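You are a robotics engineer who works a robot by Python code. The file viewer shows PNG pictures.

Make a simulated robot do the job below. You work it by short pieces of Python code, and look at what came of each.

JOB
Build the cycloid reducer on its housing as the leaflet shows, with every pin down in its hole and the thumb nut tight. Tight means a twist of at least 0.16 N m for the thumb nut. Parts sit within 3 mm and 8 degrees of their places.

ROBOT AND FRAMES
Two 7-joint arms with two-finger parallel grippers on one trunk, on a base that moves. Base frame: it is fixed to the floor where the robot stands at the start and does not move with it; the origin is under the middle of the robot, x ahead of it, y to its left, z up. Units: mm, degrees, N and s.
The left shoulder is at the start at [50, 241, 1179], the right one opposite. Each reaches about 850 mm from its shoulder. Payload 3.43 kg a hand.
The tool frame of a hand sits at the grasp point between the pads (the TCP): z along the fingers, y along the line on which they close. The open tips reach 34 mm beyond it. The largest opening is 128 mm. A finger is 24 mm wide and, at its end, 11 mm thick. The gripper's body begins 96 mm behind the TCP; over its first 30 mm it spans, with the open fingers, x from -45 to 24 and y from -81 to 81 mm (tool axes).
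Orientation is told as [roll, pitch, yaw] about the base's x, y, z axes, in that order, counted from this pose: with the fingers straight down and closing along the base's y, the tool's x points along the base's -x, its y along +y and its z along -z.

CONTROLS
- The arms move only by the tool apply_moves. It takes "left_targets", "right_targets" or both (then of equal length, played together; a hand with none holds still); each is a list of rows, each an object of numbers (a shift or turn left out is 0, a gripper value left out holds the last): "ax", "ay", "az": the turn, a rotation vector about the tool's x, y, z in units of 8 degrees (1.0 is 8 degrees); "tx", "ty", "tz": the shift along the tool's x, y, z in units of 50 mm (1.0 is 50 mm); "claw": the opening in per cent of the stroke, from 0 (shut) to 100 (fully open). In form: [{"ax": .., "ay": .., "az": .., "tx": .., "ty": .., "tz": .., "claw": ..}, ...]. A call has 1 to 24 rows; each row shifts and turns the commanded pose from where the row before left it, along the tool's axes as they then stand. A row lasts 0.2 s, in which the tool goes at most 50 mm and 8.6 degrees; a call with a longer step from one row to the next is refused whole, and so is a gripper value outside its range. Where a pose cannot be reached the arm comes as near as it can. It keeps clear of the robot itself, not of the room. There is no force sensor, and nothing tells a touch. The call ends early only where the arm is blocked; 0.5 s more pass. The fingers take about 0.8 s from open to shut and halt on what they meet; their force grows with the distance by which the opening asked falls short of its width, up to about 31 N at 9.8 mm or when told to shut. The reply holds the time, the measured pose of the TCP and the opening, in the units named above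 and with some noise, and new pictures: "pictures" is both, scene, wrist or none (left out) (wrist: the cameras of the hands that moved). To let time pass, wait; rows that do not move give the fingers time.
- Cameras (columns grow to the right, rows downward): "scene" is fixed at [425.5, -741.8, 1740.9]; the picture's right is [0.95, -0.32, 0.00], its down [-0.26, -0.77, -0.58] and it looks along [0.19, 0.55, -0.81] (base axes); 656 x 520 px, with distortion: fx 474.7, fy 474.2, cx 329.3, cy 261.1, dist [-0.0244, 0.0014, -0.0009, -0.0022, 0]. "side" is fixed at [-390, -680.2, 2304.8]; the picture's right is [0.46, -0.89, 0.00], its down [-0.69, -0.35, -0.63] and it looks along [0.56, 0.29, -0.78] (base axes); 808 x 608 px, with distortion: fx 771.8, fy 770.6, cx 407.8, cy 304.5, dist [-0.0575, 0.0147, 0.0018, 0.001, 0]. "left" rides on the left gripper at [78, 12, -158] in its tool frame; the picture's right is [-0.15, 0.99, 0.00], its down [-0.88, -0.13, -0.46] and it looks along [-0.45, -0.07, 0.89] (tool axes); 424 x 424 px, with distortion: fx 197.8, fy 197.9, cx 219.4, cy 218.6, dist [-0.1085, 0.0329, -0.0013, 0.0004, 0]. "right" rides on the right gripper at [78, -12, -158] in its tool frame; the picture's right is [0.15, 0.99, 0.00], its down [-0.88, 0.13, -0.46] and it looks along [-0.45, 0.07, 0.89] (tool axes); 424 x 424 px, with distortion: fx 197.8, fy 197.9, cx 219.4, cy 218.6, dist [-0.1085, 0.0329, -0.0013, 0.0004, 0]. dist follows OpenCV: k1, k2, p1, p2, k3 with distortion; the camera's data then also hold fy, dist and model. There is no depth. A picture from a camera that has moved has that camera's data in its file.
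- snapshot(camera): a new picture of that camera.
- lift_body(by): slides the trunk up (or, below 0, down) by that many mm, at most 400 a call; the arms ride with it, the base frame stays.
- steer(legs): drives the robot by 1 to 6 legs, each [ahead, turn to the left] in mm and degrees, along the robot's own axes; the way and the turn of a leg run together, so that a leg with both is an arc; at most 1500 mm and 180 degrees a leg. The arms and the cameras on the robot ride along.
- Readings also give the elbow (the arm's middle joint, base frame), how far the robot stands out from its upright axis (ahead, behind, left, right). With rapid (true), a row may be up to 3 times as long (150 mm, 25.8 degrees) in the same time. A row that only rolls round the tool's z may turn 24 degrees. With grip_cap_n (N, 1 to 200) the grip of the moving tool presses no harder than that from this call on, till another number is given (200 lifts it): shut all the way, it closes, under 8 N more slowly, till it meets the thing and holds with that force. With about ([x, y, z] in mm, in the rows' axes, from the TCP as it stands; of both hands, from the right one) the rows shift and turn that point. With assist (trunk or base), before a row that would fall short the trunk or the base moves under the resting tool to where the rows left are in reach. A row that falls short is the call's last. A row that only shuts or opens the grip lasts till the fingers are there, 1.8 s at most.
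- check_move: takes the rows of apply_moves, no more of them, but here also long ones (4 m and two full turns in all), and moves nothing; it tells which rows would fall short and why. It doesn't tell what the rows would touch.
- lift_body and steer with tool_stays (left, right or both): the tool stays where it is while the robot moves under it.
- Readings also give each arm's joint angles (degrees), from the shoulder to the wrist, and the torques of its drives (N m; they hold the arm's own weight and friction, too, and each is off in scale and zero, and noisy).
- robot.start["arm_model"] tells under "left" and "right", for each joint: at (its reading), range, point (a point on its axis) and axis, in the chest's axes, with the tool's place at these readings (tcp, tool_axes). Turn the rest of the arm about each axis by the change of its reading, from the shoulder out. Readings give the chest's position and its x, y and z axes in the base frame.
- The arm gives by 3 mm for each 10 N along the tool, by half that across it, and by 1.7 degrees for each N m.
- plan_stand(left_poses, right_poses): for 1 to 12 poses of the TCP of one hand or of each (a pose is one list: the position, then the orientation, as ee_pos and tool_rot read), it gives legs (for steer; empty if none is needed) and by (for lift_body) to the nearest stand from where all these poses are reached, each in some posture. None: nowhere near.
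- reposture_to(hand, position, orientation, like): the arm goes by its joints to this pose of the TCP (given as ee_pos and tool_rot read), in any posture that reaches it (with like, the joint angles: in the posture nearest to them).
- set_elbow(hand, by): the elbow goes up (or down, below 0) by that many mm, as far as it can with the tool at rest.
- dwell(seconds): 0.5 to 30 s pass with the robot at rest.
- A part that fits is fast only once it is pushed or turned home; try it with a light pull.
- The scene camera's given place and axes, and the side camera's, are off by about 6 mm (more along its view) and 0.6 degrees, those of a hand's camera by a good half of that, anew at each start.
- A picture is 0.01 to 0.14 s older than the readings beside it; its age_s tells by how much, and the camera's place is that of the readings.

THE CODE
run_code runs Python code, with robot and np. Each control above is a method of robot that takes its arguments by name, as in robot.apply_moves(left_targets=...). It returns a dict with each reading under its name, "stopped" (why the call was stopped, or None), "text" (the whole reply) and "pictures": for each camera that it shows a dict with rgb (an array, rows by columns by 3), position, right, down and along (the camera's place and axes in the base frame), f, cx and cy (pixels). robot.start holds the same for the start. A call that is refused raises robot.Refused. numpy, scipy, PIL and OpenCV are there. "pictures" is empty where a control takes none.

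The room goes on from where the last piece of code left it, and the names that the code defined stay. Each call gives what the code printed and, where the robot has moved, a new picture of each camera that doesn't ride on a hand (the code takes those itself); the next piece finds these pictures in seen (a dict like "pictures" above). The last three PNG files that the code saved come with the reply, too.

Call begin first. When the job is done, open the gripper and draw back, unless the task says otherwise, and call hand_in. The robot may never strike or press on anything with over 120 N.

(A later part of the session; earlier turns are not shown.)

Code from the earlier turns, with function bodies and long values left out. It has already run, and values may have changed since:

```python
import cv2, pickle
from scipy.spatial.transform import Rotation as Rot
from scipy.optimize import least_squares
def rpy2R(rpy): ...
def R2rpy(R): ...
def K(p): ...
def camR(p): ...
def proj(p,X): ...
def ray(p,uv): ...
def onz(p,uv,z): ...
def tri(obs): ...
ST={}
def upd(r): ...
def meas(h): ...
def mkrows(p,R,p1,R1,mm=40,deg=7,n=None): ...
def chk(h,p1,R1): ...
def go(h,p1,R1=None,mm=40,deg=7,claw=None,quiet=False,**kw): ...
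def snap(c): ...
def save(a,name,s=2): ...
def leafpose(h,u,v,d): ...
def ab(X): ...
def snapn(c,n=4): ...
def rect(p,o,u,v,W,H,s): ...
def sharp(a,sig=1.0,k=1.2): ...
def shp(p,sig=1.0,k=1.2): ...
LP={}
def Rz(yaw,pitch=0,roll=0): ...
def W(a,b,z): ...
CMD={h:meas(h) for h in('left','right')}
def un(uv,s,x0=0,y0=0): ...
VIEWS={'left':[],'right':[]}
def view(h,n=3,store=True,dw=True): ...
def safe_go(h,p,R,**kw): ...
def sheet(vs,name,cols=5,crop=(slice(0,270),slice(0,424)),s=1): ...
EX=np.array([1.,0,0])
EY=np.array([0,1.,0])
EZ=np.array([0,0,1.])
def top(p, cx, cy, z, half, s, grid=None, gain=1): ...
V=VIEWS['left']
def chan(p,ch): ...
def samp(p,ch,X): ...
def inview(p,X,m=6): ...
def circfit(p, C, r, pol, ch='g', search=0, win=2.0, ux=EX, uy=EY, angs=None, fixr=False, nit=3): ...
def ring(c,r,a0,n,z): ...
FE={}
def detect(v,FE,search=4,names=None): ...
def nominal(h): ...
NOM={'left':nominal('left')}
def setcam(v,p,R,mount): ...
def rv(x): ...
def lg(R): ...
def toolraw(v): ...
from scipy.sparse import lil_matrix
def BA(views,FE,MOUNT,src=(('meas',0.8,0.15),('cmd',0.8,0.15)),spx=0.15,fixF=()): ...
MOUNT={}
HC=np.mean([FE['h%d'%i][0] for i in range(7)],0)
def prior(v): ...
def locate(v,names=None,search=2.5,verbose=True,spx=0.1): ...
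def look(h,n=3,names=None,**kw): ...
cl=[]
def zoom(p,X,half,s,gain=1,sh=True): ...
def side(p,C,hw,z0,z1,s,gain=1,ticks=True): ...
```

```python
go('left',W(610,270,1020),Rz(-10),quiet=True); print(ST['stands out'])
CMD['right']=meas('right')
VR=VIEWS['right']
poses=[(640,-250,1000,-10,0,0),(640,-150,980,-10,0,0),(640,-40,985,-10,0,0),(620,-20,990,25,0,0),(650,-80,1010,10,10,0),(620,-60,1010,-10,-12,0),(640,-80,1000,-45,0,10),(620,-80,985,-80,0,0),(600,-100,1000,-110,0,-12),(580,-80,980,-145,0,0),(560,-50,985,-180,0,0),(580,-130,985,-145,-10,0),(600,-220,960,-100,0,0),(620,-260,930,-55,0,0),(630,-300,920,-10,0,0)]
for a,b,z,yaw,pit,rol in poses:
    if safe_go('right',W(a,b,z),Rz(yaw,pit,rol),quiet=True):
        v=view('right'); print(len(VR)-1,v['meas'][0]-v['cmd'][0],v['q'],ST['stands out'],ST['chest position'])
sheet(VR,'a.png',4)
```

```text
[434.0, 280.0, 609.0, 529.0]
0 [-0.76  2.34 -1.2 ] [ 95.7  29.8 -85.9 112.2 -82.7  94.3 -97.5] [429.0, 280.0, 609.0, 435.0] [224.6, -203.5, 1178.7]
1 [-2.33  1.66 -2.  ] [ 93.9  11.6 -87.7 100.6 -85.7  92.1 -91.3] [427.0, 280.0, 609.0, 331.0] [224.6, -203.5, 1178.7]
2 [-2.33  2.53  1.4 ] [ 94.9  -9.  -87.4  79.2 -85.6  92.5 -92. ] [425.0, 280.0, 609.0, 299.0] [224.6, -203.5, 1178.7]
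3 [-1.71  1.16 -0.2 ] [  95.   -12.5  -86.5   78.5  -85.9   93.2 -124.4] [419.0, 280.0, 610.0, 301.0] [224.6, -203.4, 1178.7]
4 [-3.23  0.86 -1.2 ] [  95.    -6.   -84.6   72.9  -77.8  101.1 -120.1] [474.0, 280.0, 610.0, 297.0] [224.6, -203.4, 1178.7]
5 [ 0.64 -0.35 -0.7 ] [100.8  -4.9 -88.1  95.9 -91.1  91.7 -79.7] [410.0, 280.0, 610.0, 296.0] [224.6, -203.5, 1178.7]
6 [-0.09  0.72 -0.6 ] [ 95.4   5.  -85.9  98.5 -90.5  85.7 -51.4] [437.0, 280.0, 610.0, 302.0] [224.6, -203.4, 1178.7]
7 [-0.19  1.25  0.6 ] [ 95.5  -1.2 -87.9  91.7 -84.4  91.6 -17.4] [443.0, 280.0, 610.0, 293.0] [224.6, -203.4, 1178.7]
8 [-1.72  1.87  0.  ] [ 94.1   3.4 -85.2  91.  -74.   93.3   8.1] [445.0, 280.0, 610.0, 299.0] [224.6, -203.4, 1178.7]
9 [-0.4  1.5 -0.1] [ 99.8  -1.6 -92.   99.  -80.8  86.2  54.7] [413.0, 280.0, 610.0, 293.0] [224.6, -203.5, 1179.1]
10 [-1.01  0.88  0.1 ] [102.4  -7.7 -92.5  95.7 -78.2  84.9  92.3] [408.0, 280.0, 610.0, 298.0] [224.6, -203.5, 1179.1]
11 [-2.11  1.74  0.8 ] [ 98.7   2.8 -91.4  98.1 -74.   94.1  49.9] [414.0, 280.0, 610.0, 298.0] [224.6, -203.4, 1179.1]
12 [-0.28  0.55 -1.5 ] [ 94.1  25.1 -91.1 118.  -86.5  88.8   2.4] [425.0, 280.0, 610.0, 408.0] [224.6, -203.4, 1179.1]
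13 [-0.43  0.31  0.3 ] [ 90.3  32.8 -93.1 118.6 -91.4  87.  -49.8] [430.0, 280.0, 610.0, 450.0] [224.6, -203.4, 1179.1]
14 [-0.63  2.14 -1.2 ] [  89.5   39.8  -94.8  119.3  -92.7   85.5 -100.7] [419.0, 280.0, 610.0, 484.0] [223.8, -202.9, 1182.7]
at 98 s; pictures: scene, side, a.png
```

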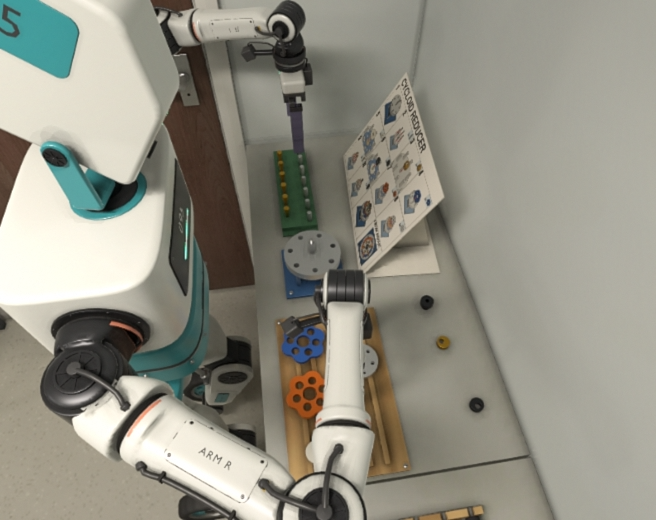

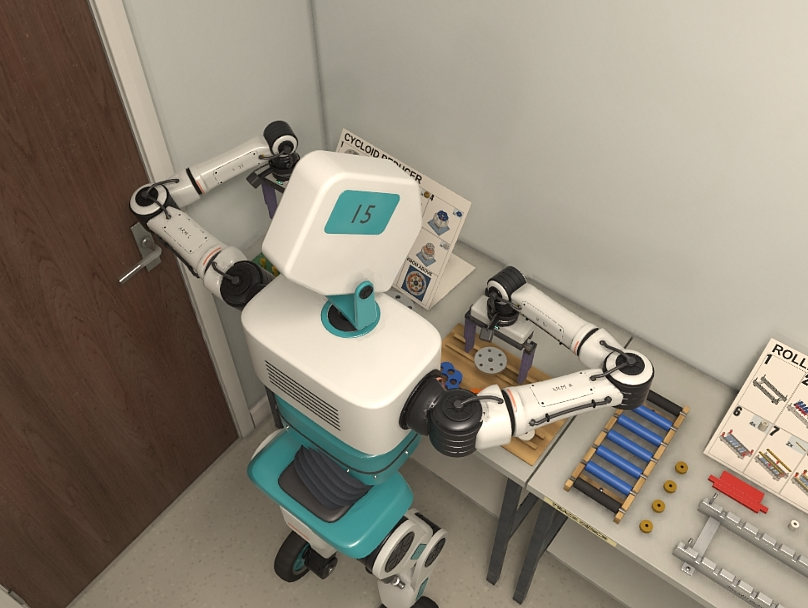

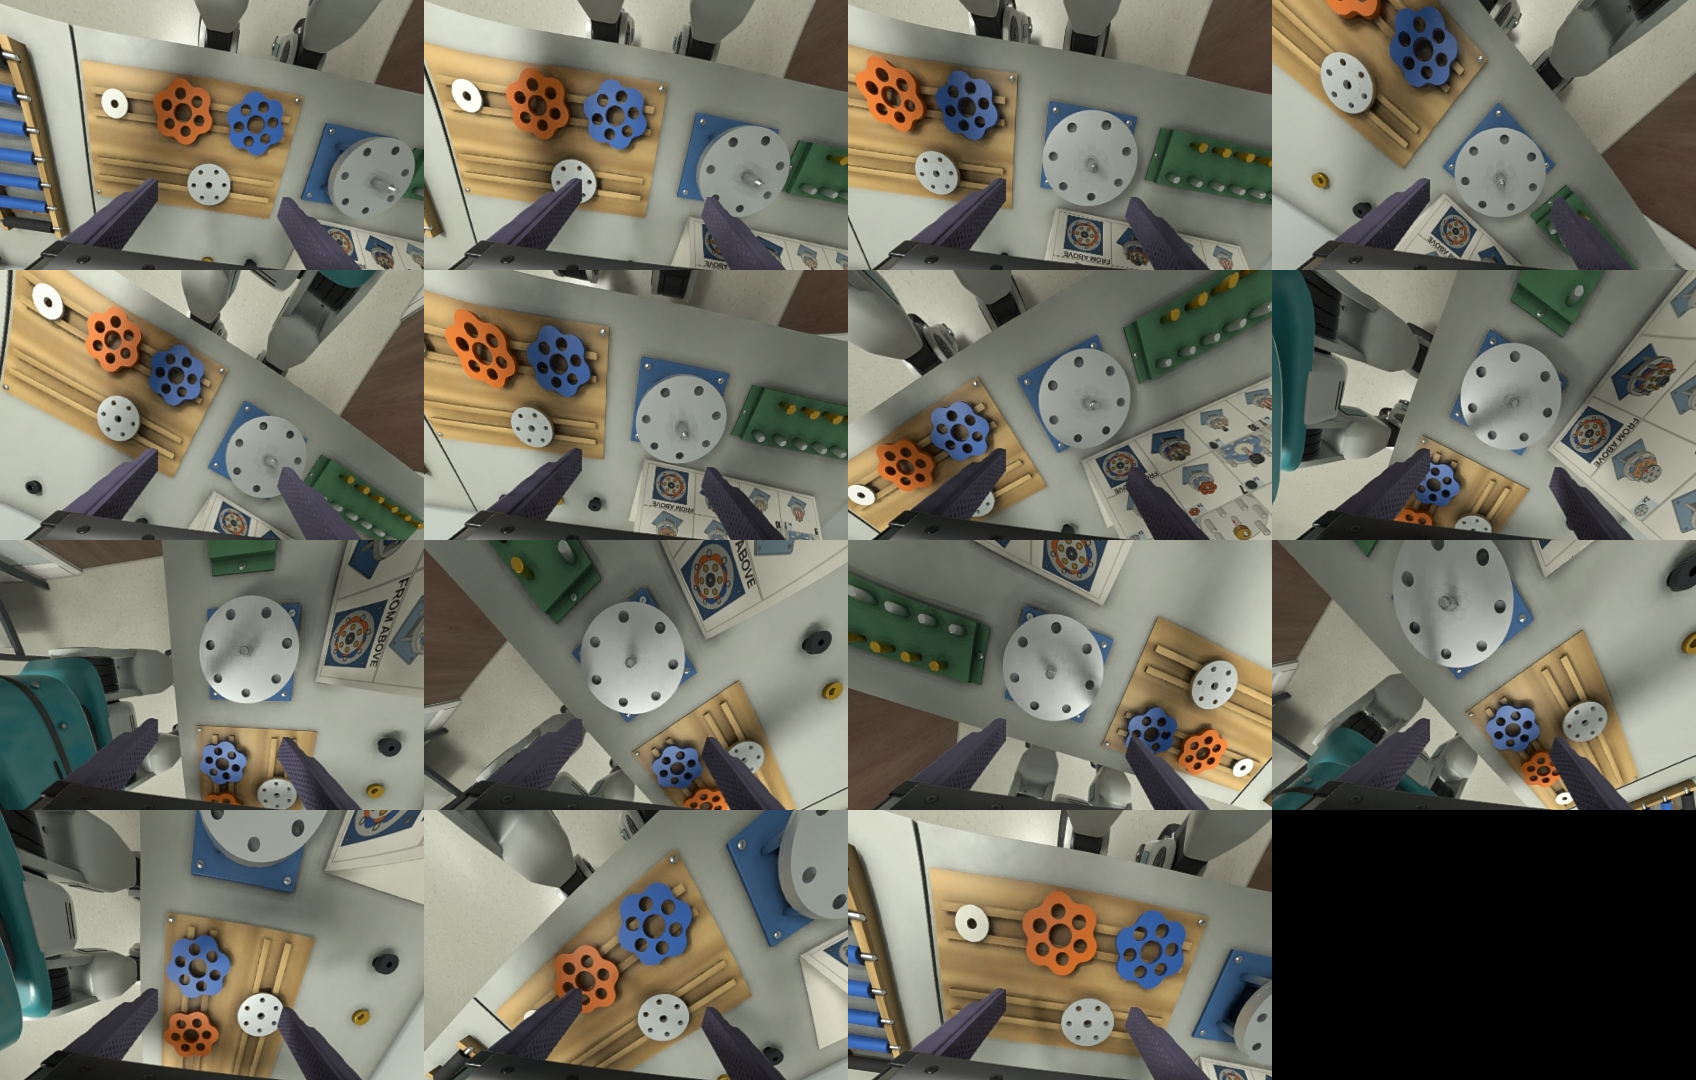

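```python
NOM['right']=nominal('right'); print(NOM['right'][1]*100)
MOUNT['right']=NOM['right']
for v in VR:
    setcam(v,*prior(v),MOUNT['right']); v['obs']=detect(v,FE,7)
print([len(v['obs']) for v in VR])
SRC=(('meas',1.1,0.1),('cmd',1.5,0.25),('raw',1.1,0.1))
for v in V: v['obs']=detect(v,FE,1.5)
BA(V+VR,FE,MOUNT,src=SRC,spx=0.1)
for v in V+VR: v['obs']=detect(v,FE,1.5)
print([len(v['obs']) for v in VR])
BA(V+VR,FE,MOUNT,src=SRC,spx=0.1)
HC=np.mean([FE['h%d'%i][0] for i in range(7)],0); print(HC,[float(np.linalg.norm(FE['h%d'%i][0]-HC).round(2)) for i in range(7)])
for k in FE: print(k,FE[k][0],np.mean([v['obs'][k][1]['r'] for v in VR if k in v['obs']] or [0]).round(2))
for v in VR: print(v['tool'][0]-v['cmd'][0],v['tool'][0]-v['meas'][0],v['tool'][0]-toolraw(v)[0],lg(v['tool'][1]@v['cmd'][1].T))
sheet([zoom(v,HC+[0,0,30],22,9,sh=False) for v in VR[:12]],'a.png',4)
```

```text
[[ 14.67  98.92  -0.03]
 [-88.04  13.05 -45.59]
 [-45.1    6.71  89.  ]]
[23, 21, 27, 19, 23, 25, 25, 14, 13, 16, 25, 22, 19, 18, 20]
mount delta [ 1.29 -0.93 -4.27 -0.09  0.02  0.16 -2.01  1.91 -0.71 -0.3   0.06 -0.3 ] sd [0.24 0.24 1.02 0.03 0.03 0.07 0.28 0.24 1.02 0.03 0.04 0.07] px rms 0.6586460576750902 feat sd [0.31 0.34 1.07]
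cmd mean [-0.1   0.41  0.12  0.04 -0.07 -0.07] sd [0.8  0.93 0.74 0.14 0.13 0.14]
meas mean [ 0.39 -0.36  0.16  0.    0.    0.01] sd [0.72 0.73 0.79 0.07 0.05 0.06]
raw mean [-0.34  0.14 -0.22 -0.01  0.01  0.  ] sd [0.98 0.87 0.97 0.05 0.04 0.04]
[23, 21, 27, 19, 23, 25, 24, 14, 13, 16, 25, 22, 19, 17, 20]
mount delta [ 1.68 -1.44 -4.25  0.01  0.11  0.16 -1.9   2.02 -0.76 -0.32  0.06 -0.33] sd [0.24 0.25 1.02 0.03 0.03 0.07 0.28 0.24 1.03 0.03 0.04 0.07] px rms 0.7767235192735434 feat sd [0.32 0.35 1.09]
cmd mean [-0.1   0.41  0.12  0.04 -0.07 -0.07] sd [0.76 0.95 0.8  0.14 0.13 0.14]
meas mean [ 0.39 -0.36  0.16  0.    0.    0.01] sd [0.79 0.81 0.84 0.07 0.05 0.06]
raw mean [-0.34  0.14 -0.22 -0.01  0.01  0.  ] sd [1.03 0.85 1.   0.05 0.05 0.05]
[ 599.72 -118.09  876.48] [49.97, 50.01, 50.05, 49.97, 49.94, 50.0, 50.0]
h0 [ 649.66 -116.23  876.39] 5.95
h1 [629.4  -77.84 876.27] 5.97
h2 [586.76 -69.75 876.23] 5.98
h3 [553.92 -98.12 876.43] 5.96
h4 [ 555.6  -141.47  876.69] 5.96
h5 [ 590.43 -167.22  876.74] 5.97
h6 [ 632.3  -156.02  876.64] 5.94
b0 [ 541.92 -280.12  823.05] 8.19
b1 [ 517.44 -269.33  823.44] 8.17
b2 [ 495.83 -285.07  823.94] 8.11
b3 [ 498.81 -311.79  823.54] 8.16
b4 [ 523.4  -322.73  823.53] 8.17
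b5 [ 544.89 -306.77  823.6 ] 8.14
o0 [ 525.9  -407.12  824.05] 8.14
o1 [ 511.59 -384.43  823.94] 8.18
o2 [ 484.98 -385.32  824.21] 8.15
o3 [ 472.48 -408.91  824.58] 8.15
o4 [ 486.77 -431.46  824.7 ] 8.06
o5 [ 513.46 -430.72  824.1 ] 8.14
g0 [ 640.6  -362.68  823.  ] 3.85
g1 [ 617.64 -348.39  823.2 ] 3.8
g2 [ 593.98 -361.18  823.19] 3.85
g3 [ 593.12 -387.93  823.45] 3.83
g4 [ 616.01 -402.15  823.42] 3.77
g5 [ 639.71 -389.5   823.19] 3.8
p0 [586.96  56.88 845.26] 6.81
p1 [594.6   98.3  845.39] 6.92
p2 [602.4  139.76 845.43] 6.9
p3 [610.2  181.06 845.84] 0.0
p4 [617.83 222.51 845.82] 0.0
s0 [637.28  25.81 843.81] 5.19
s1 [645.14  67.6  843.51] 0.0
s2 [653.15 109.51 842.7 ] 5.07
s3 [660.74 150.8  843.02] 5.02
s4 [668.18 191.63 843.9 ] 0.0
s5 [675.89 232.96 844.32] 0.0
p5 [624.81 263.   844.77] 0.0
s6 [682.62 273.72 842.84] 0.0
[-0.66  2.75 -0.66] [0.1  0.41 0.54] [-0.18  0.8  -1.9 ] [ 0.16  0.04 -0.15]
[-0.32  1.74  0.2 ] [2.01 0.08 2.2 ] [ 2.03  0.07 -1.13] [ 0.17 -0.11 -0.15]
[-0.17  1.71  2.38] [ 2.16 -0.82  0.98] [ 1.46 -0.5   0.19] [ 0.21 -0.01 -0.1 ]
[-0.97  0.31  0.55] [ 0.74 -0.85  0.75] [-1.2  -1.64 -0.89] [ 0.13 -0.28  0.06]
[-1.51  1.89 -0.52] [1.73 1.03 0.68] [ 2.02 -0.58 -2.16] [0.12 0.05 0.26]
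[-0.42 -0.21  0.23] [-1.06  0.14  0.93] [-0.89 -1.25 -1.52] [ 0.3  -0.05  0.08]
[-0.5   0.93 -0.19] [-0.42  0.21  0.41] [ 0.08  0.47 -0.92] [ 0.15 -0.29 -0.13]
[-0.29  1.11  1.44] [-0.1  -0.14  0.84] [-0.26 -0.76 -1.52] [ 0.22 -0.02 -0.01]
[-0.43  1.02  0.67] [ 1.29 -0.85  0.67] [ 0.54 -1.   -0.82] [-0.   -0.18  0.16]
[-0.72  1.09  0.56] [-0.32 -0.41  0.66] [ 0.6   0.52 -1.05] [ 0.08 -0.07 -0.07]
[-0.17  0.97  0.44] [0.84 0.09 0.34] [ 1.05  1.12 -0.77] [-0.17 -0.12 -0.15]
[-1.13  1.24  1.13] [ 0.98 -0.5   0.33] [ 1.69  0.26 -1.09] [ 0.23 -0.14 -0.18]
[-0.48  0.23 -0.17] [-0.2  -0.32  1.33] [-0.94 -0.58 -1.39] [ 0.04 -0.05 -0.08]
[ 0.12  1.18 -0.12] [ 0.56  0.87 -0.42] [-0.09 -1.43 -0.37] [ 0.18 -0.17  0.03]
[-1.53  1.96  0.54] [-0.89 -0.18  1.74] [-1.   -1.69 -1.75] [ 0.21  0.02 -0.18]
at 98 s; pictures: a.png
```

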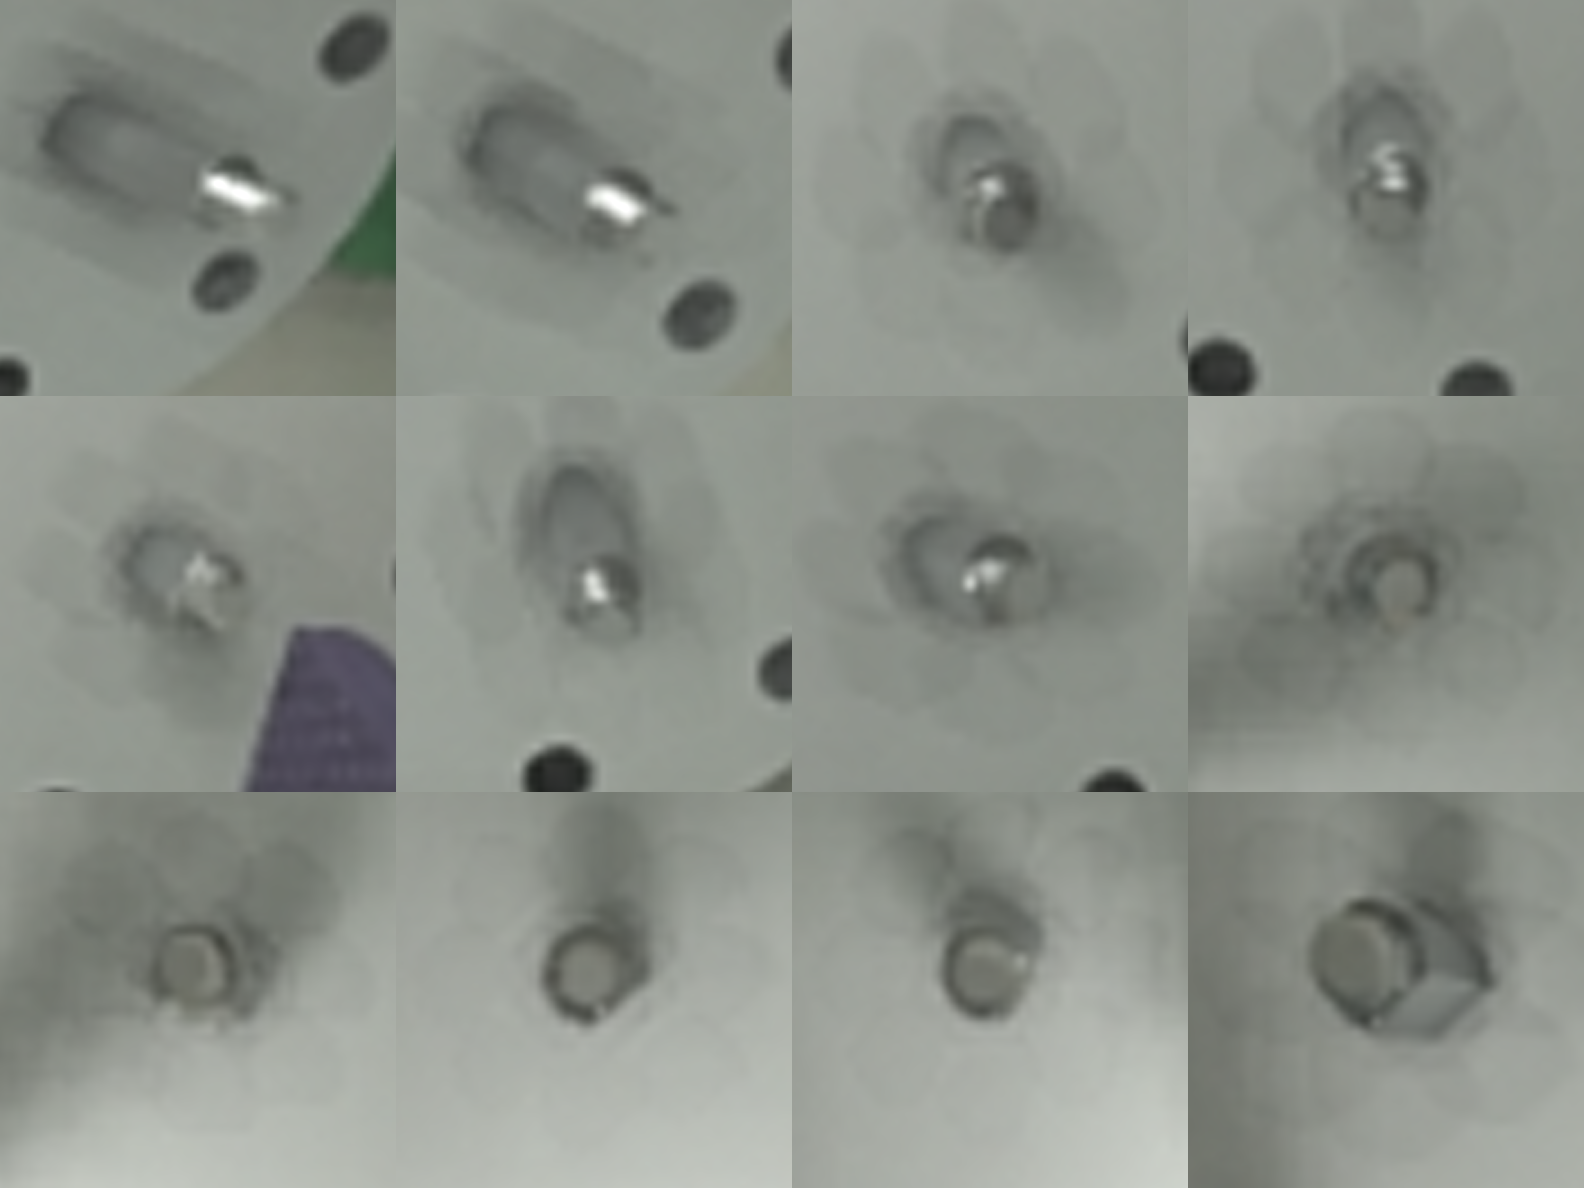

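```python
def resid(vs,thr=0.4):
    for i,v in enumerate(vs):
        e={k:proj(v,FE[k][0])[0]-o[0] for k,o in v['obs'].items()}
        a=np.array([np.linalg.norm(x) for x in e.values()])
        print(i,len(a),'med %.2f'%np.median(a),{k:x.round(1).tolist() for k,x in e.items() if np.linalg.norm(x)>thr})
resid(V+VR)
```

```text
1], 'b2': [-0.4, -0.1], 'b3': [-0.6, -0.1], 'b4': [-0.5, -0.1], 'o0': [-0.8, -0.3], 'o1': [-0.8, -0.2], 'o2': [-0.9, -0.3], 'g3': [-0.6, -0.0], 'g4': [-0.6, -0.1]}
5 15 med 1.00 {'h0': [-0.8, 0.0], 'h1': [-0.8, 0.0], 'h2': [-0.8, 0.1], 'h3': [-0.8, -0.0], 'h4': [-1.0, -0.0], 'h5': [-1.0, -0.0], 'h6': [-0.9, 0.0], 'b0': [-1.2, -0.4], 'b1': [-1.2, -0.5], 'b5': [-1.3, -0.7], 'g0': [-1.7, -0.7], 'g1': [-1.6, -0.7], 'g2': [-1.8, -0.9], 'g5': [-2.2, -1.1], 's0': [-0.7, -0.0]}
6 10 med 0.17 {}
7 21 med 0.37 {'b3': [-0.2, -0.5], 'b4': [-0.2, -0.5], 'b5': [-0.1, -0.5], 'g0': [-0.5, -0.5], 'g1': [-0.2, -0.4], 'g2': [-0.4, -0.6], 'g3': [-0.7, -0.9], 'g4': [-1.0, -1.1], 'g5': [-0.7, -0.8]}
8 30 med 0.26 {'b1': [-0.4, 0.0], 'o0': [-0.5, -0.0], 'o1': [-0.6, -0.0], 'o2': [-0.6, -0.1], 'o3': [-0.6, 0.0], 'o4': [-0.6, 0.0], 'o5': [-0.6, -0.0], 'g3': [-0.4, -0.0]}
9 24 med 0.37 {'b1': [-0.5, 0.1], 'b2': [-0.5, -0.1], 'b3': [-0.6, 0.0], 'b4': [-0.5, -0.0], 'b5': [-0.5, -0.0], 'o0': [-0.5, -0.0], 'o1': [-0.6, 0.1], 'o2': [-0.8, 0.0], 'o3': [-0.7, 0.1], 'o4': [-0.7, 0.0], 'o5': [-0.6, 0.0]}
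10 11 med 0.07 {}
11 24 med 0.11 {'b1': [-0.5, -0.0], 'b2': [-0.4, 0.0], 'b3': [-0.6, 0.0], 'b4': [-0.4, 0.0], 'o0': [-0.6, 0.0], 'o1': [-0.7, 0.1], 'o2': [-0.8, 0.0]}
12 28 med 0.20 {'b0': [-0.6, 0.0], 'b1': [-0.8, -0.0], 'b2': [-0.9, -0.0], 'b3': [-0.9, 0.0], 'b4': [-0.8, -0.0], 'b5': [-0.7, 0.0], 'o1': [-1.2, -0.0], 'g0': [-0.6, -0.1], 'g1': [-0.6, 0.0], 'g2': [-0.7, -0.0], 'g3': [-0.8, 0.0], 'g4': [-0.8, -0.0], 'g5': [-0.6, 0.0]}
13 26 med 0.51 {'h0': [-0.4, 0.1], 'h3': [-0.4, 0.0], 'h4': [-0.7, 0.0], 'h5': [-0.7, 0.0], 'h6': [-0.6, -0.0], 'b0': [-1.2, -0.1], 'b1': [-1.5, -0.1], 'b2': [-1.8, -0.1], 'b5': [-1.4, 0.1], 'g0': [-1.1, 0.0], 'g1': [-1.1, 0.0], 'g2': [-1.3, -0.0], 'g3': [-1.5, -0.0], 'g4': [-1.3, 0.1], 'g5': [-1.2, 0.0]}
14 17 med 0.49 {'h0': [-0.5, -0.0], 'h1': [-0.5, -0.0], 'h2': [-0.5, -0.1], 'h3': [-0.7, -0.0], 'h4': [-1.0, 0.1], 'h5': [-0.8, 0.1], 'h6': [-0.7, -0.0], 'p5': [-1.3, -0.5], 's6': [-1.1, -0.6]}
15 14 med 0.27 {'h3': [-0.4, -0.0], 'h4': [-0.6, -0.0], 'h5': [-0.6, 0.0], 'h6': [-0.5, 0.0], 'b0': [-1.6, -0.6], 'b1': [-2.2, -0.8]}
16 21 med 0.16 {'b0': [-0.6, -0.0], 'b1': [-0.8, -0.1], 'b2': [-1.0, -0.0], 'b5': [-0.7, -0.0], 'g0': [-0.6, 0.0], 'g1': [-0.6, -0.0], 'g2': [-0.7, 0.1], 'g5': [-0.6, 0.1]}
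17 9 med 1.17 {'h0': [-1.2, -0.0], 'h1': [-1.0, -0.0], 'h2': [-1.1, 0.0], 'h3': [-1.4, 0.1], 'h4': [-1.6, 0.1], 'h5': [-1.5, -0.0], 'h6': [-1.4, -0.0], 's0': [-0.8, 0.0], 's1': [-0.6, 0.0]}
18 6 med 1.71 {'h0': [-2.0, -1.2], 'h1': [-1.6, -0.8], 'h2': [-1.5, -0.8], 'h3': [-1.5, -1.3], 'p0': [-1.0, 0.1], 'p1': [-1.0, -0.0]}
19 7 med 1.63 {'h0': [-1.8, -0.1], 'h1': [-1.6, 0.0], 'h2': [-1.8, -0.0], 'h3': [-2.2, 0.0], 'p0': [-1.3, 0.0], 's0': [-1.2, 0.1], 's1': [-1.0, -0.1]}
20 7 med 1.64 {'h0': [-2.4, -1.0], 'h1': [-1.8, -0.5], 'h2': [-1.5, -0.6], 'h3': [-1.7, -0.8], 'p0': [-1.3, -0.0], 's0': [-1.1, -0.0], 's1': [-1.0, 0.1]}
21 23 med 1.66 {'h0': [-0.1, 1.6], 'h1': [-0.0, 1.5], 'h2': [-0.0, 1.6], 'h3': [-0.0, 1.6], 'h4': [0.0, 1.7], 'h5': [-0.0, 1.7], 'h6': [-0.0, 1.7], 'b0': [0.2, 1.6], 'b1': [0.2, 1.6], 'b2': [0.3, 1.9], 'b3': [0.3, 1.6], 'b4': [0.2, 1.8], 'b5': [0.2, 1.6], 'o0': [0.1, 1.6], 'o1': [0.2, 1.7], 'o2': [0.3, 1.8], 'o3': [0.4, 1.8], 'o4': [0.4, 1.8], 'o5': [0.3, 1.8], 'g2': [0.2, 1.6], 'g3': [0.1, 1.7], 'g4': [0.1, 1.6], 'g5': [0.1, 1.4]}
22 21 med 0.06 {}
23 27 med 0.08 {}
24 19 med 1.82 {'h0': [0.0, 1.8], 'h1': [0.1, 1.8], 'h2': [-0.1, 2.0], 'h3': [-0.0, 2.0], 'h4': [-0.0, 2.1], 'h5': [0.1, 2.1], 'h6': [0.0, 1.9], 'b0': [0.1, 1.8], 'b1': [-0.0, 1.8], 'b2': [0.0, 1.9], 'b3': [-0.0, 2.2], 'b4': [-0.0, 2.0], 'b5': [0.1, 1.8], 'g0': [0.0, 1.7], 'g1': [-0.0, 1.7], 'g2': [-0.0, 1.7], 'g3': [-0.0, 1.7], 'g4': [0.0, 1.7], 'g5': [-0.0, 1.6]}
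25 23 med 0.65 {'h0': [-0.0, 0.9], 'h2': [0.1, 1.0], 'h3': [-0.1, 0.9], 'h4': [0.1, 0.9], 'h5': [0.0, 0.9], 'h6': [0.0, 0.8], 'b0': [-0.0, 0.6], 'b1': [0.0, 0.6], 'b2': [-0.0, 0.7], 'b3': [-0.0, 0.6], 'b4': [-0.0, 0.7], 'b5': [-0.0, 0.6], 'o0': [0.1, 0.6], 'o1': [0.1, 0.6], 'o2': [-0.0, 0.6], 'o3': [0.0, 0.5], 'o4': [0.0, 0.5], 'o5': [-0.0, 0.5], 'g2': [0.0, 0.7], 'g3': [-0.0, 0.6], 'g4': [0.0, 0.6], 'g5': [0.0, 0.7], 'p0': [-0.0, 0.8]}
26 25 med 1.60 {'h0': [0.1, 1.4], 'h1': [0.0, 1.5], 'h2': [-0.1, 1.6], 'h3': [-0.0, 1.7], 'h4': [0.0, 1.9], 'h5': [0.0, 1.7], 'h6': [0.0, 1.6], 'b0': [0.0, 1.5], 'b1': [0.0, 1.7], 'b2': [-0.0, 1.8], 'b3': [-0.0, 1.7], 'b4': [0.0, 1.7], 'b5': [0.0, 1.6], 'o0': [-0.0, 1.6], 'o1': [-0.0, 1.7], 'o2': [0.0, 1.9], 'o3': [0.0, 1.9], 'o4': [0.0, 1.9], 'o5': [0.0, 1.7], 'g0': [0.0, 1.3], 'g1': [-0.0, 1.3], 'g2': [-0.0, 1.3], 'g3': [-0.0, 1.4], 'g4': [0.0, 1.2], 'g5': [0.0, 1.3]}
27 24 med 1.52 {'h0': [-0.0, 1.7], 'h1': [-0.0, 1.6], 'h2': [0.0, 1.7], 'h3': [0.1, 1.7], 'h4': [-0.0, 1.9], 'h5': [0.1, 1.8], 'h6': [-0.0, 1.7], 'b0': [-0.0, 1.4], 'b1': [-0.1, 1.5], 'b2': [0.0, 1.6], 'b3': [-0.0, 1.5], 'b4': [-0.0, 1.5], 'b5': [0.1, 1.5], 'o0': [-0.0, 1.4], 'o1': [0.1, 1.5], 'o2': [0.0, 1.5], 'o3': [0.0, 1.6], 'o4': [-0.0, 1.5], 'o5': [0.0, 1.4], 'g0': [-0.1, 1.3], 'p0': [-0.1, 1.7], 's0': [0.1, 1.5], 's2': [0.0, 1.5], 's3': [-0.0, 1.5]}
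28 14 med 1.34 {'h0': [0.1, 1.4], 'h1': [-0.0, 1.4], 'h2': [-0.0, 1.4], 'h3': [0.1, 1.4], 'h4': [0.1, 1.4], 'h5': [-0.1, 1.4], 'h6': [-0.1, 1.5], 'b0': [0.1, 1.0], 'b1': [-0.1, 1.1], 'b3': [-0.0, 1.0], 'b4': [0.1, 1.2], 'b5': [-0.0, 1.1], 'o2': [0.0, 1.1], 's0': [0.0, 1.3]}
29 13 med 1.24 {'h0': [-0.0, 1.4], 'h1': [0.1, 1.3], 'h2': [0.0, 1.2], 'h3': [-0.0, 1.3], 'h4': [0.1, 1.3], 'h5': [-0.0, 1.3], 'h6': [-0.0, 1.4], 'b0': [-0.0, 1.1], 'b1': [0.1, 1.1], 'b2': [0.0, 1.0], 'b3': [-0.0, 0.9], 'b5': [-0.0, 1.2], 'g1': [-0.1, 1.1]}
30 16 med 1.23 {'h0': [-0.0, 1.4], 'h1': [-0.0, 1.4], 'h2': [-0.0, 1.2], 'h3': [0.0, 1.3], 'h4': [0.0, 1.1], 'h5': [-0.1, 1.3], 'h6': [0.0, 1.4], 'b0': [0.1, 1.2], 'b1': [0.0, 1.2], 'b2': [0.1, 1.2], 'b3': [-0.0, 1.2], 'b4': [0.1, 1.2], 'b5': [0.0, 1.2], 'g1': [-0.1, 1.3], 'g5': [-0.1, 1.4], 'p0': [0.0, 0.9]}
31 25 med 1.99 {'h0': [-0.0, 2.3], 'h1': [-0.0, 2.2], 'h2': [0.1, 2.1], 'h3': [0.1, 2.0], 'h4': [0.0, 2.0], 'h5': [-0.0, 2.2], 'h6': [-0.0, 2.2], 'b0': [-0.0, 2.0], 'b3': [0.0, 1.9], 'b5': [0.1, 2.0], 'o0': [-0.0, 1.9], 'o1': [-0.1, 1.8], 'o2': [0.0, 1.9], 'o3': [0.0, 1.9], 'o4': [-0.0, 1.8], 'o5': [-0.1, 1.9], 'g0': [0.1, 2.1], 'g1': [0.1, 2.1], 'g2': [0.0, 2.1], 'g3': [0.0, 2.1], 'g4': [0.0, 2.1], 'g5': [-0.0, 2.2], 'p0': [-0.1, 1.7], 'p1': [0.0, 1.9], 'p2': [0.1, 2.0]}
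32 22 med 1.75 {'h0': [-0.0, 2.3], 'h2': [0.0, 2.1], 'h3': [-0.1, 1.8], 'h4': [0.1, 1.9], 'h5': [0.0, 2.0], 'h6': [-0.0, 2.2], 'b0': [-0.0, 1.7], 'b1': [0.1, 1.6], 'b2': [0.1, 1.7], 'b3': [0.1, 1.6], 'b4': [-0.0, 1.7], 'b5': [0.1, 1.7], 'o1': [-0.0, 1.6], 'o2': [-0.0, 1.6], 'o3': [-0.0, 1.6], 'o4': [0.1, 1.5], 'g0': [0.0, 1.8], 'g1': [-0.1, 1.8], 'g2': [0.0, 1.8], 'g3': [-0.0, 1.7], 'g4': [-0.0, 1.8], 'g5': [-0.1, 1.8]}
33 19 med 1.06 {'h5': [0.0, 1.3], 'h6': [-0.0, 1.5], 'b0': [-0.1, 1.0], 'b1': [0.1, 1.0], 'b3': [-0.0, 1.0], 'b4': [-0.0, 1.1], 'b5': [0.1, 1.1], 'o0': [0.1, 1.0], 'o1': [0.0, 0.9], 'o2': [-0.0, 0.9], 'o3': [0.1, 0.9], 'o4': [0.0, 1.0], 'o5': [-0.0, 1.0], 'g0': [-0.1, 1.2], 'g1': [0.0, 1.1], 'g2': [-0.0, 1.2], 'g3': [0.0, 1.1], 'g4': [-0.0, 1.2], 'g5': [-0.0, 1.3]}
34 17 med 1.16 {'h5': [-0.0, 1.3], 'b0': [0.0, 1.0], 'b1': [0.1, 1.0], 'b2': [0.1, 1.0], 'b3': [-0.0, 0.9], 'b4': [0.0, 1.2], 'b5': [-0.1, 1.1], 'o0': [0.0, 1.2], 'o1': [0.0, 1.1], 'o2': [-0.0, 1.1], 'o3': [0.0, 1.1], 'g0': [0.0, 1.3], 'g1': [-0.1, 1.3], 'g2': [-0.1, 1.2], 'g3': [-0.0, 1.3], 'g4': [0.0, 1.4], 'g5': [-0.0, 1.3]}
35 20 med 2.53 {'h5': [-0.0, 2.3], 'h6': [-0.0, 2.0], 'b0': [0.8, 2.2], 'b1': [0.9, 2.4], 'b2': [1.2, 2.5], 'b3': [1.1, 2.5], 'b4': [1.0, 2.4], 'b5': [1.0, 2.3], 'o0': [1.2, 2.3], 'o1': [1.3, 2.4], 'o2': [1.5, 2.5], 'o3': [1.5, 2.4], 'o4': [1.5, 2.5], 'o5': [1.3, 2.4], 'g0': [0.7, 1.8], 'g1': [0.7, 2.0], 'g2': [0.7, 2.1], 'g3': [0.8, 2.1], 'g4': [0.7, 2.0], 'g5': [0.6, 1.8]}
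at 98 s; pictures: none, as the robot has not moved
```

```python
from scipy.optimize._numdiff import approx_derivative,group_columns
def BA(views,FE,MOUNT,src=SRC,spx=0.1,fixF=(),fixM=False):
    views=[v for v in views if len(v.get('obs',{}))>0]
    names=sorted({k for v in views for k in v['obs'] if k in FE}); hands=sorted({v['hand'] for v in views})
    names=[k for k in names if sum(k in v['obs'] for v in views)>=2 or k in fixF]
    nv=len(views); nf=len(names); o1=6*len(hands); o2=o1+6*nv
    F0=np.array([FE[k][0] for k in names]); x0=np.zeros(o2+3*nf)
    idx=[[names.index(k) for k in v['obs'] if k in names] for v in views]
    uv=[np.array([v['obs'][names[j]][0] for j in ii]).reshape(-1,2) for v,ii in zip(views,idx)]
    srcs=[[(toolraw(v) if s=='raw' else v[s]) for s,_,_ in src] for v in views]
    B={h:(MOUNT[h] if fixM else NOM[h]) for h in hands}; ms=np.tile([4,4,4,.6,.6,.6],len(hands))*(1e-3 if fixM else 1)
    def unpack(x):
        mt={h:(B[h][0]+x[6*i:6*i+3],B[h][1]@rv(x[6*i+3:6*i+6])) for i,h in enumerate(hands)}
        ps=[(v['cmd'][0]+x[o1+6*i:o1+6*i+3],rv(x[o1+6*i+3:o1+6*i+6])@v['cmd'][1]) for i,v in enumerate(views)]
        return mt,ps,F0+x[o2:].reshape(-1,3)
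    fx=np.array([50. if k in fixF else 0.01 for k in names])
    def f(x):
        mt,ps,F=unpack(x); out=[x[:o1]/ms]
        for i,v in enumerate(views):
            c=setcam({k:v[k] for k in('f','fy','cx','cy','dist')},*ps[i],mt[v['hand']])
            out.append(((proj(c,F[idx[i]])-uv[i]).ravel() if len(idx[i]) else np.zeros(0))/spx)
            for (s,sp,sr),(p,R) in zip(src,srcs[i]): out+= [(ps[i][0]-p)/sp,lg(ps[i][1]@R.T)/sr]
        out.append((x[o2:].reshape(-1,3)*fx[:,None]).ravel())
        return np.concatenate(out)
    m=len(f(x0)); Sp=lil_matrix((m,len(x0)),dtype=int); Sp[:o1,:o1]=1; r=o1; ispx=np.zeros(m,bool)
    for i,v in enumerate(views):
        n=2*len(idx[i]); Sp[r:r+n,:o1]=1; Sp[r:r+n+6*len(src),o1+6*i:o1+6*i+6]=1; ispx[r:r+n]=True
        for a,j in enumerate(idx[i]): Sp[r+2*a:r+2*a+2,o2+3*j:o2+3*j+3]=1
        r+=n+6*len(src)
    for j in range(3*nf): Sp[r+j,o2+j]=1
    Sp=Sp.tocsr(); gr=group_columns(Sp); x=x0
    for it in range(9):
        e=f(x); w=np.where(ispx&(it>1),1/np.sqrt(1+(e/2)**2),1.)
        J=approx_derivative(f,x,method='2-point',abs_step=1e-5,sparsity=(Sp,gr)).toarray()*w[:,None]
        dx=-np.linalg.solve(J.T@J,J.T@(e*w)); x=x+dx
    sd=np.sqrt(np.diag(np.linalg.inv(J.T@J))); mt,ps,F=unpack(x)
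    for h in hands: MOUNT[h]=mt[h]
    for v,pp in zip(views,ps): setcam(v,*pp,mt[v['hand']])
    for k,X in zip(names,F): FE[k][0]=X
    print('mount delta',x[:o1],'sd',sd[:o1],'px rms %.3f'%(spx*np.sqrt(np.mean(f(x)[ispx]**2))),'last step %.3f'%np.abs(dx).max())
    for h in hands:
      for s in('cmd','meas','raw'):
        E=np.array([np.r_[pp[0]-q[0],lg(pp[1]@q[1].T)] for v,pp in zip(views,ps) if v['hand']==h for q in [toolraw(v) if s=='raw' else v[s]]])
        print(h,s,'mean',E.mean(0),'sd',E.std(0))
def locate(v,names=None,search=2.5,verbose=True,spx=0.1):
    p0,R0_=prior(v); mt=MOUNT[v['hand']]; setcam(v,p0,R0_,mt)
    for it in range(2):
        v['obs']=detect(v,FE,search if it==0 else 0,names)
        ks=list(v['obs'])
        if not ks: print('no features'); return v
        F=np.array([FE[k][0] for k in ks]); uv=np.array([v['obs'][k][0] for k in ks]); w=np.ones(2*len(ks)); x=np.zeros(6)
        def f(x):
            setcam(v,p0+x[:3],rv(x[3:])@R0_,mt); e=(proj(v,F)-uv).ravel()/spx
            return np.r_[e*w,x[:3]/0.8,x[3:]/0.06]
        for k in range(4):
            x=least_squares(f,x).x; f(x); e=proj(v,F)-uv; w=np.repeat(1/np.sqrt(1+(np.linalg.norm(e,axis=1)/spx/2)**2),2)
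    if verbose: print('loc n=%d rms %.2f'%(len(ks),np.sqrt((e**2).mean())),'tool',v['tool'][0],'-cmd',v['tool'][0]-v['cmd'][0],lg(v['tool'][1]@v['cmd'][1].T),'-prior',x[:3])
    return v
BA(V+VR,FE,MOUNT)
for v in V+VR: v['obs']=detect(v,FE,1.5)
BA(V+VR,FE,MOUNT)
HC=np.mean([FE['h%d'%i][0] for i in range(7)],0); print(HC,[float(np.linalg.norm(FE['h%d'%i][0]-HC).round(2)) for i in range(7)])
for k in FE: print(k,FE[k][0])
```

```text
mount delta [ 1.57 -1.3  -3.96 -0.09  0.01  0.25 -3.57  1.84 -1.21 -0.27  0.07 -0.22] sd [0.22 0.23 1.01 0.03 0.03 0.06 0.24 0.23 1.01 0.02 0.03 0.07] px rms 0.057 last step 0.004
left cmd mean [ 0.4  -0.12 -0.12 -0.01 -0.05 -0.09] sd [0.89 0.68 0.63 0.12 0.15 0.13]
left meas mean [ 0.45 -0.52 -0.31  0.03  0.01  0.01] sd [0.56 0.75 0.54 0.06 0.05 0.07]
left raw mean [-0.68  0.57  0.43  0.    0.01  0.  ] sd [0.66 0.5  0.61 0.05 0.05 0.05]
right cmd mean [-0.79  1.15  0.45  0.12 -0.1  -0.04] sd [0.67 0.64 0.63 0.1  0.11 0.14]
right meas mean [ 0.31 -0.13  0.81 -0.03 -0.    0.  ] sd [0.62 0.47 0.49 0.08 0.06 0.06]
right raw mean [ 0.15 -0.46 -1.13 -0.03  0.01  0.  ] sd [0.74 0.72 0.57 0.05 0.04 0.03]
mount delta [ 1.55 -1.3  -3.94 -0.09  0.01  0.25 -3.57  1.84 -1.2  -0.27  0.07 -0.22] sd [0.22 0.23 1.01 0.03 0.03 0.06 0.24 0.23 1.01 0.02 0.03 0.07] px rms 0.057 last step 0.003
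left cmd mean [ 0.4  -0.12 -0.12 -0.01 -0.05 -0.09] sd [0.9  0.69 0.63 0.12 0.15 0.13]
left meas mean [ 0.45 -0.52 -0.31  0.03  0.01  0.01] sd [0.56 0.74 0.54 0.06 0.05 0.07]
left raw mean [-0.68  0.57  0.43  0.    0.01  0.  ] sd [0.66 0.5  0.62 0.05 0.05 0.05]
right cmd mean [-0.8   1.15  0.45  0.12 -0.1  -0.04] sd [0.67 0.64 0.62 0.1  0.11 0.14]
right meas mean [ 0.31 -0.13  0.81 -0.03 -0.    0.  ] sd [0.62 0.47 0.5  0.08 0.06 0.06]
right raw mean [ 0.14 -0.46 -1.13 -0.03  0.01  0.  ] sd [0.74 0.73 0.56 0.05 0.04 0.03]
[ 599.5  -118.07  875.86] [50.02, 50.03, 50.05, 50.03, 49.99, 50.04, 50.05]
h0 [ 649.48 -116.09  875.77]
h1 [629.12 -77.75 875.77]
h2 [586.42 -69.76 875.76]
h3 [553.6  -98.17 875.88]
h4 [ 555.36 -141.53  875.96]
h5 [ 590.3  -167.25  875.97]
h6 [ 632.23 -155.94  875.89]
b0 [ 541.98 -280.61  821.34]
b1 [ 517.34 -269.88  821.39]
b2 [ 495.58 -285.84  821.63]
b3 [ 498.67 -312.69  821.26]
b4 [ 523.4  -323.53  821.44]
b5 [ 545.01 -307.43  821.65]
o0 [ 526.17 -408.56  821.6 ]
o1 [ 511.69 -385.85  821.3 ]
o2 [ 484.86 -386.95  821.35]
o3 [ 472.29 -410.83  821.51]
o4 [ 486.75 -433.48  821.73]
o5 [ 513.65 -432.53  821.34]
g0 [ 641.24 -363.24  821.31]
g1 [ 618.19 -348.99  821.41]
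g2 [ 594.48 -361.9   821.33]
g3 [ 593.69 -388.85  821.38]
g4 [ 616.71 -402.99  821.45]
g5 [ 640.43 -390.1   821.47]
p0 [586.29  56.58 845.13]
p1 [593.88  97.97 845.27]
p2 [601.66 139.41 845.14]
p3 [609.37 180.62 845.63]
p4 [616.95 221.98 845.66]
s0 [636.65  25.68 843.6 ]
s1 [644.42  67.36 843.33]
s2 [652.28 109.13 842.63]
s3 [659.78 150.29 843.  ]
s4 [667.22 191.17 843.62]
s5 [674.83 232.39 844.07]
p5 [624.81 263.   844.77]
s6 [682.62 273.72 842.84]
at 98 s; pictures: none, as the robot has not moved
```

```python
def toolcam(v):
    c={k:v[k] for k in('f','fy','cx','cy','dist','rgb','hand')}
    return setcam(c,np.zeros(3),np.eye(3),MOUNT[v['hand']])
def overlay(p,X,half,s,curves=(),pts=(),gain=1,sh=False):
    im=np.ascontiguousarray(zoom(p,X,half,s,gain,sh).astype(np.uint8)); c=proj(p,X)[0]
    T=lambda Y:((proj(p,Y)-c+half)*s-0.5)
    cols=[(255,0,0),(0,255,0),(0,200,255),(255,255,0),(255,0,255)]
    for i,Y in enumerate(curves): cv2.polylines(im,[np.round(T(Y)*16).astype(np.int32)],False,cols[i%5],1,cv2.LINE_AA,4)
    for i,Y in enumerate(pts):
        for q in T(Y): cv2.circle(im,tuple(np.round(q*16).astype(int)),24,cols[i%5],-1,cv2.LINE_AA,4)
    return im
def circ(C,r,ux=EX,uy=EY,n=48): t=np.linspace(0,2*np.pi,n+1); return np.array(C)+r*(np.cos(t)[:,None]*ux+np.sin(t)[:,None]*uy)
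ims=[]
for v in (cl[1],VR[14]):
    c=toolcam(v); o=v['open']/2
    for s in(-1,1):
        ims.append(overlay(c,[0,s*o,25],32,10,[np.array([[-12,s*o,0],[-12,s*o,34],[12,s*o,34],[12,s*o,0]]),np.array([[12,s*o,34],[12,s*(o+11),34],[12,s*(o+11),20]])],gain=1.5))
sheet(ims,'a.png',2)
```

```text
at 98 s; pictures: a.png
```

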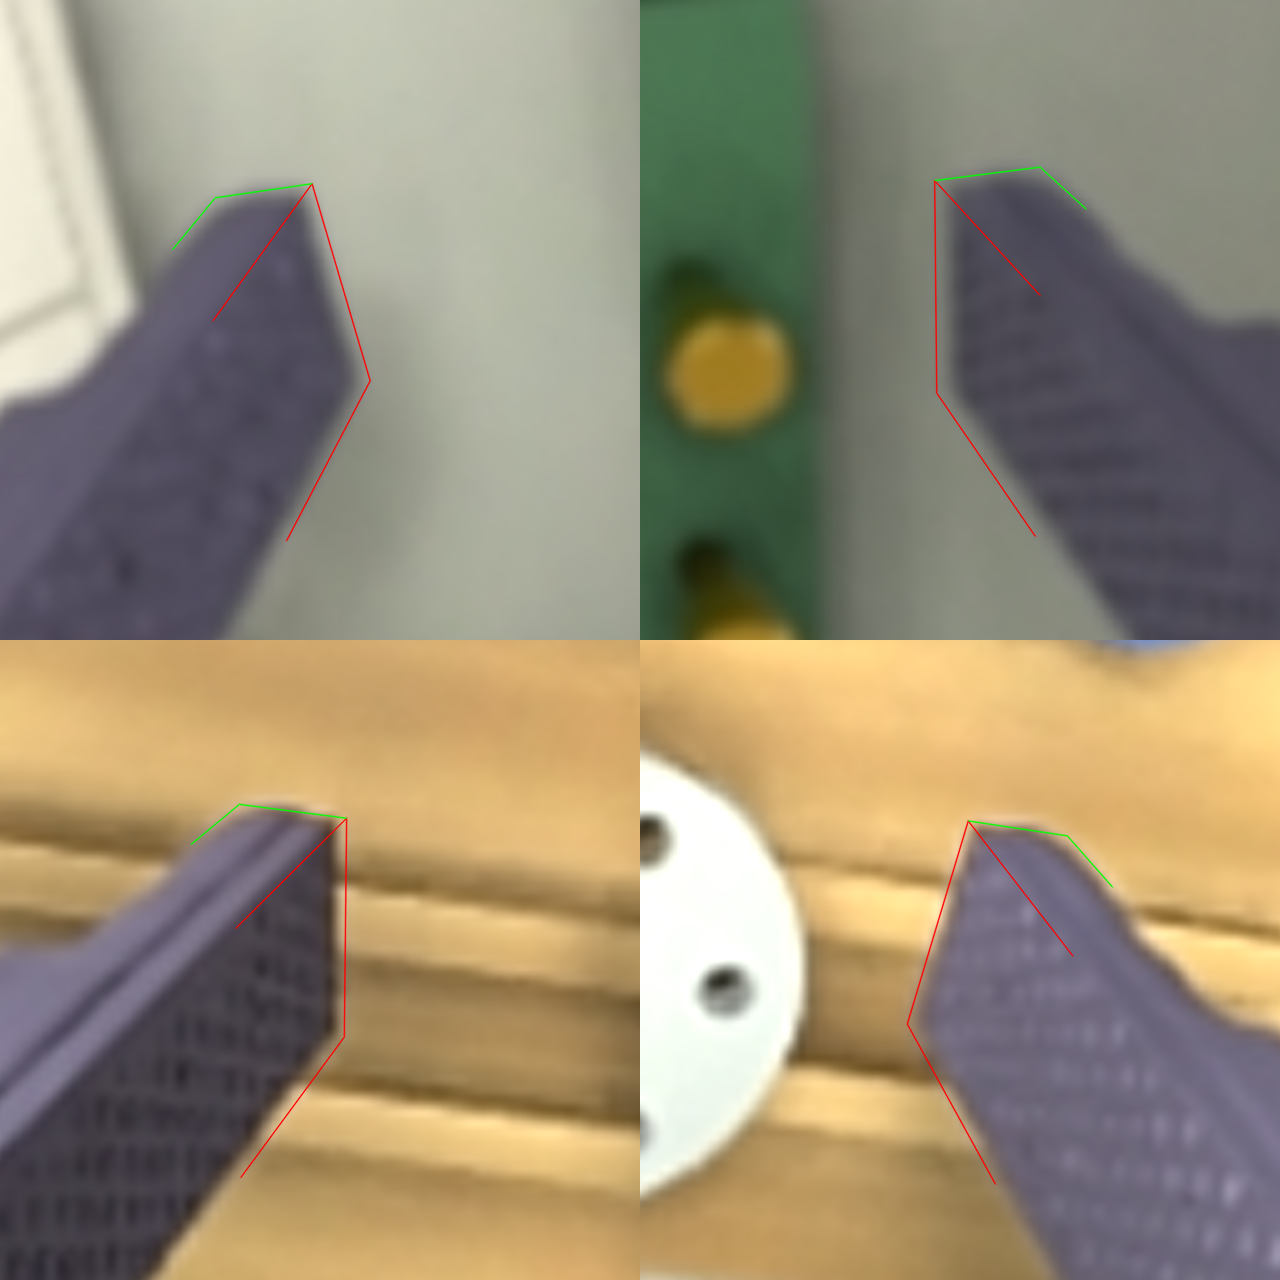

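```python
for k in FE:
    if k[0]=='h': FE[k][1]=5.55
    if k[0] in 'bo': FE[k][1]=7.85
    if k[0]=='g': FE[k][1]=3.5
FE['p5'][0]=2*FE['p4'][0]-FE['p3'][0]; FE['s6'][0]=2*FE['s5'][0]-FE['s4'][0]
def claw(h,mm,cap=None,**kw):
    if cap is not None: kw['grip_cap_n']=cap
    r=upd(robot.apply_moves(**{h+'_targets':[dict(claw=float(np.clip(mm/128*100,0,100)))]},**kw))
    upd(robot.dwell(seconds=0.6)); print(h,'opening',ST[h+'_opening'],r['stopped'])
def corr(h,v,p,R,**kw):
    # move so that the tool as seen in view v gets to p,R
    return go(h,v['cmd'][0]+np.array(p)-v['tool'][0],R@v['tool'][1].T@v['cmd'][1],quiet=True,**kw)
def servo(h,p,R,n=3,tol=0.25,names=None,verbose=True):
    p=np.array(p,float)
    for i in range(n+1):
        v=look(h,2,names,verbose=False); e=v['tool'][0]-p; er=lg(v['tool'][1]@R.T)
        if verbose: print(' servo n=%d'%len(v['obs']),'err',e,er,'tool-cmd',v['tool'][0]-v['cmd'][0])
        if i==n or (np.abs(e[:2]).max()<tol and abs(e[2])<2*tol and np.abs(er).max()<0.25): break
        corr(h,v,p,R)
    return v
go('right',W(600,-400,1000),Rz(-10),quiet=True)
X=FE['s0'][0]; RP=Rz(-10)
go('left',X+[0,0,120],RP,claw=26/1.28,quiet=True)
go('left',X+[0,0,48],RP,quiet=True)
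v=servo('left',X+[0,0,48],RP,n=5,tol=0.05)
save(v['rgb'][:280],'a.png',3); print(list(v['obs']))
```

```text
servo n=13 err [-1.23 -0.43 -0.66] [-0.13 -0.09  0.03] tool-cmd [-1.23 -0.43 -0.66]
 servo n=15 err [ 0.88  0.75 -0.74] [-0.14 -0.03  0.03] tool-cmd [-0.35  0.32 -1.39]
 servo n=15 err [ 0.54 -0.32  0.32] [-0.12 -0.05  0.03] tool-cmd [ 0.19  0.   -1.07]
 servo n=11 err [-0.24 -0.35  0.35] [0.51 0.18 0.07] tool-cmd [-0.04 -0.35 -0.72]
 servo n=12 err [0.92 0.62 0.29] [-0.11 -0.02 -0.46] tool-cmd [ 0.88  0.28 -0.43]
 servo n=12 err [-0.44  0.04  0.31] [-0.14 -0.11  0.04] tool-cmd [ 0.44  0.31 -0.12]
['h1', 'h2', 'h3', 'h4', 'h5', 'h6', 'p0', 'p1', 'p2', 'p4', 's3', 's4']
at 107 s; pictures: scene, side, a.png
```

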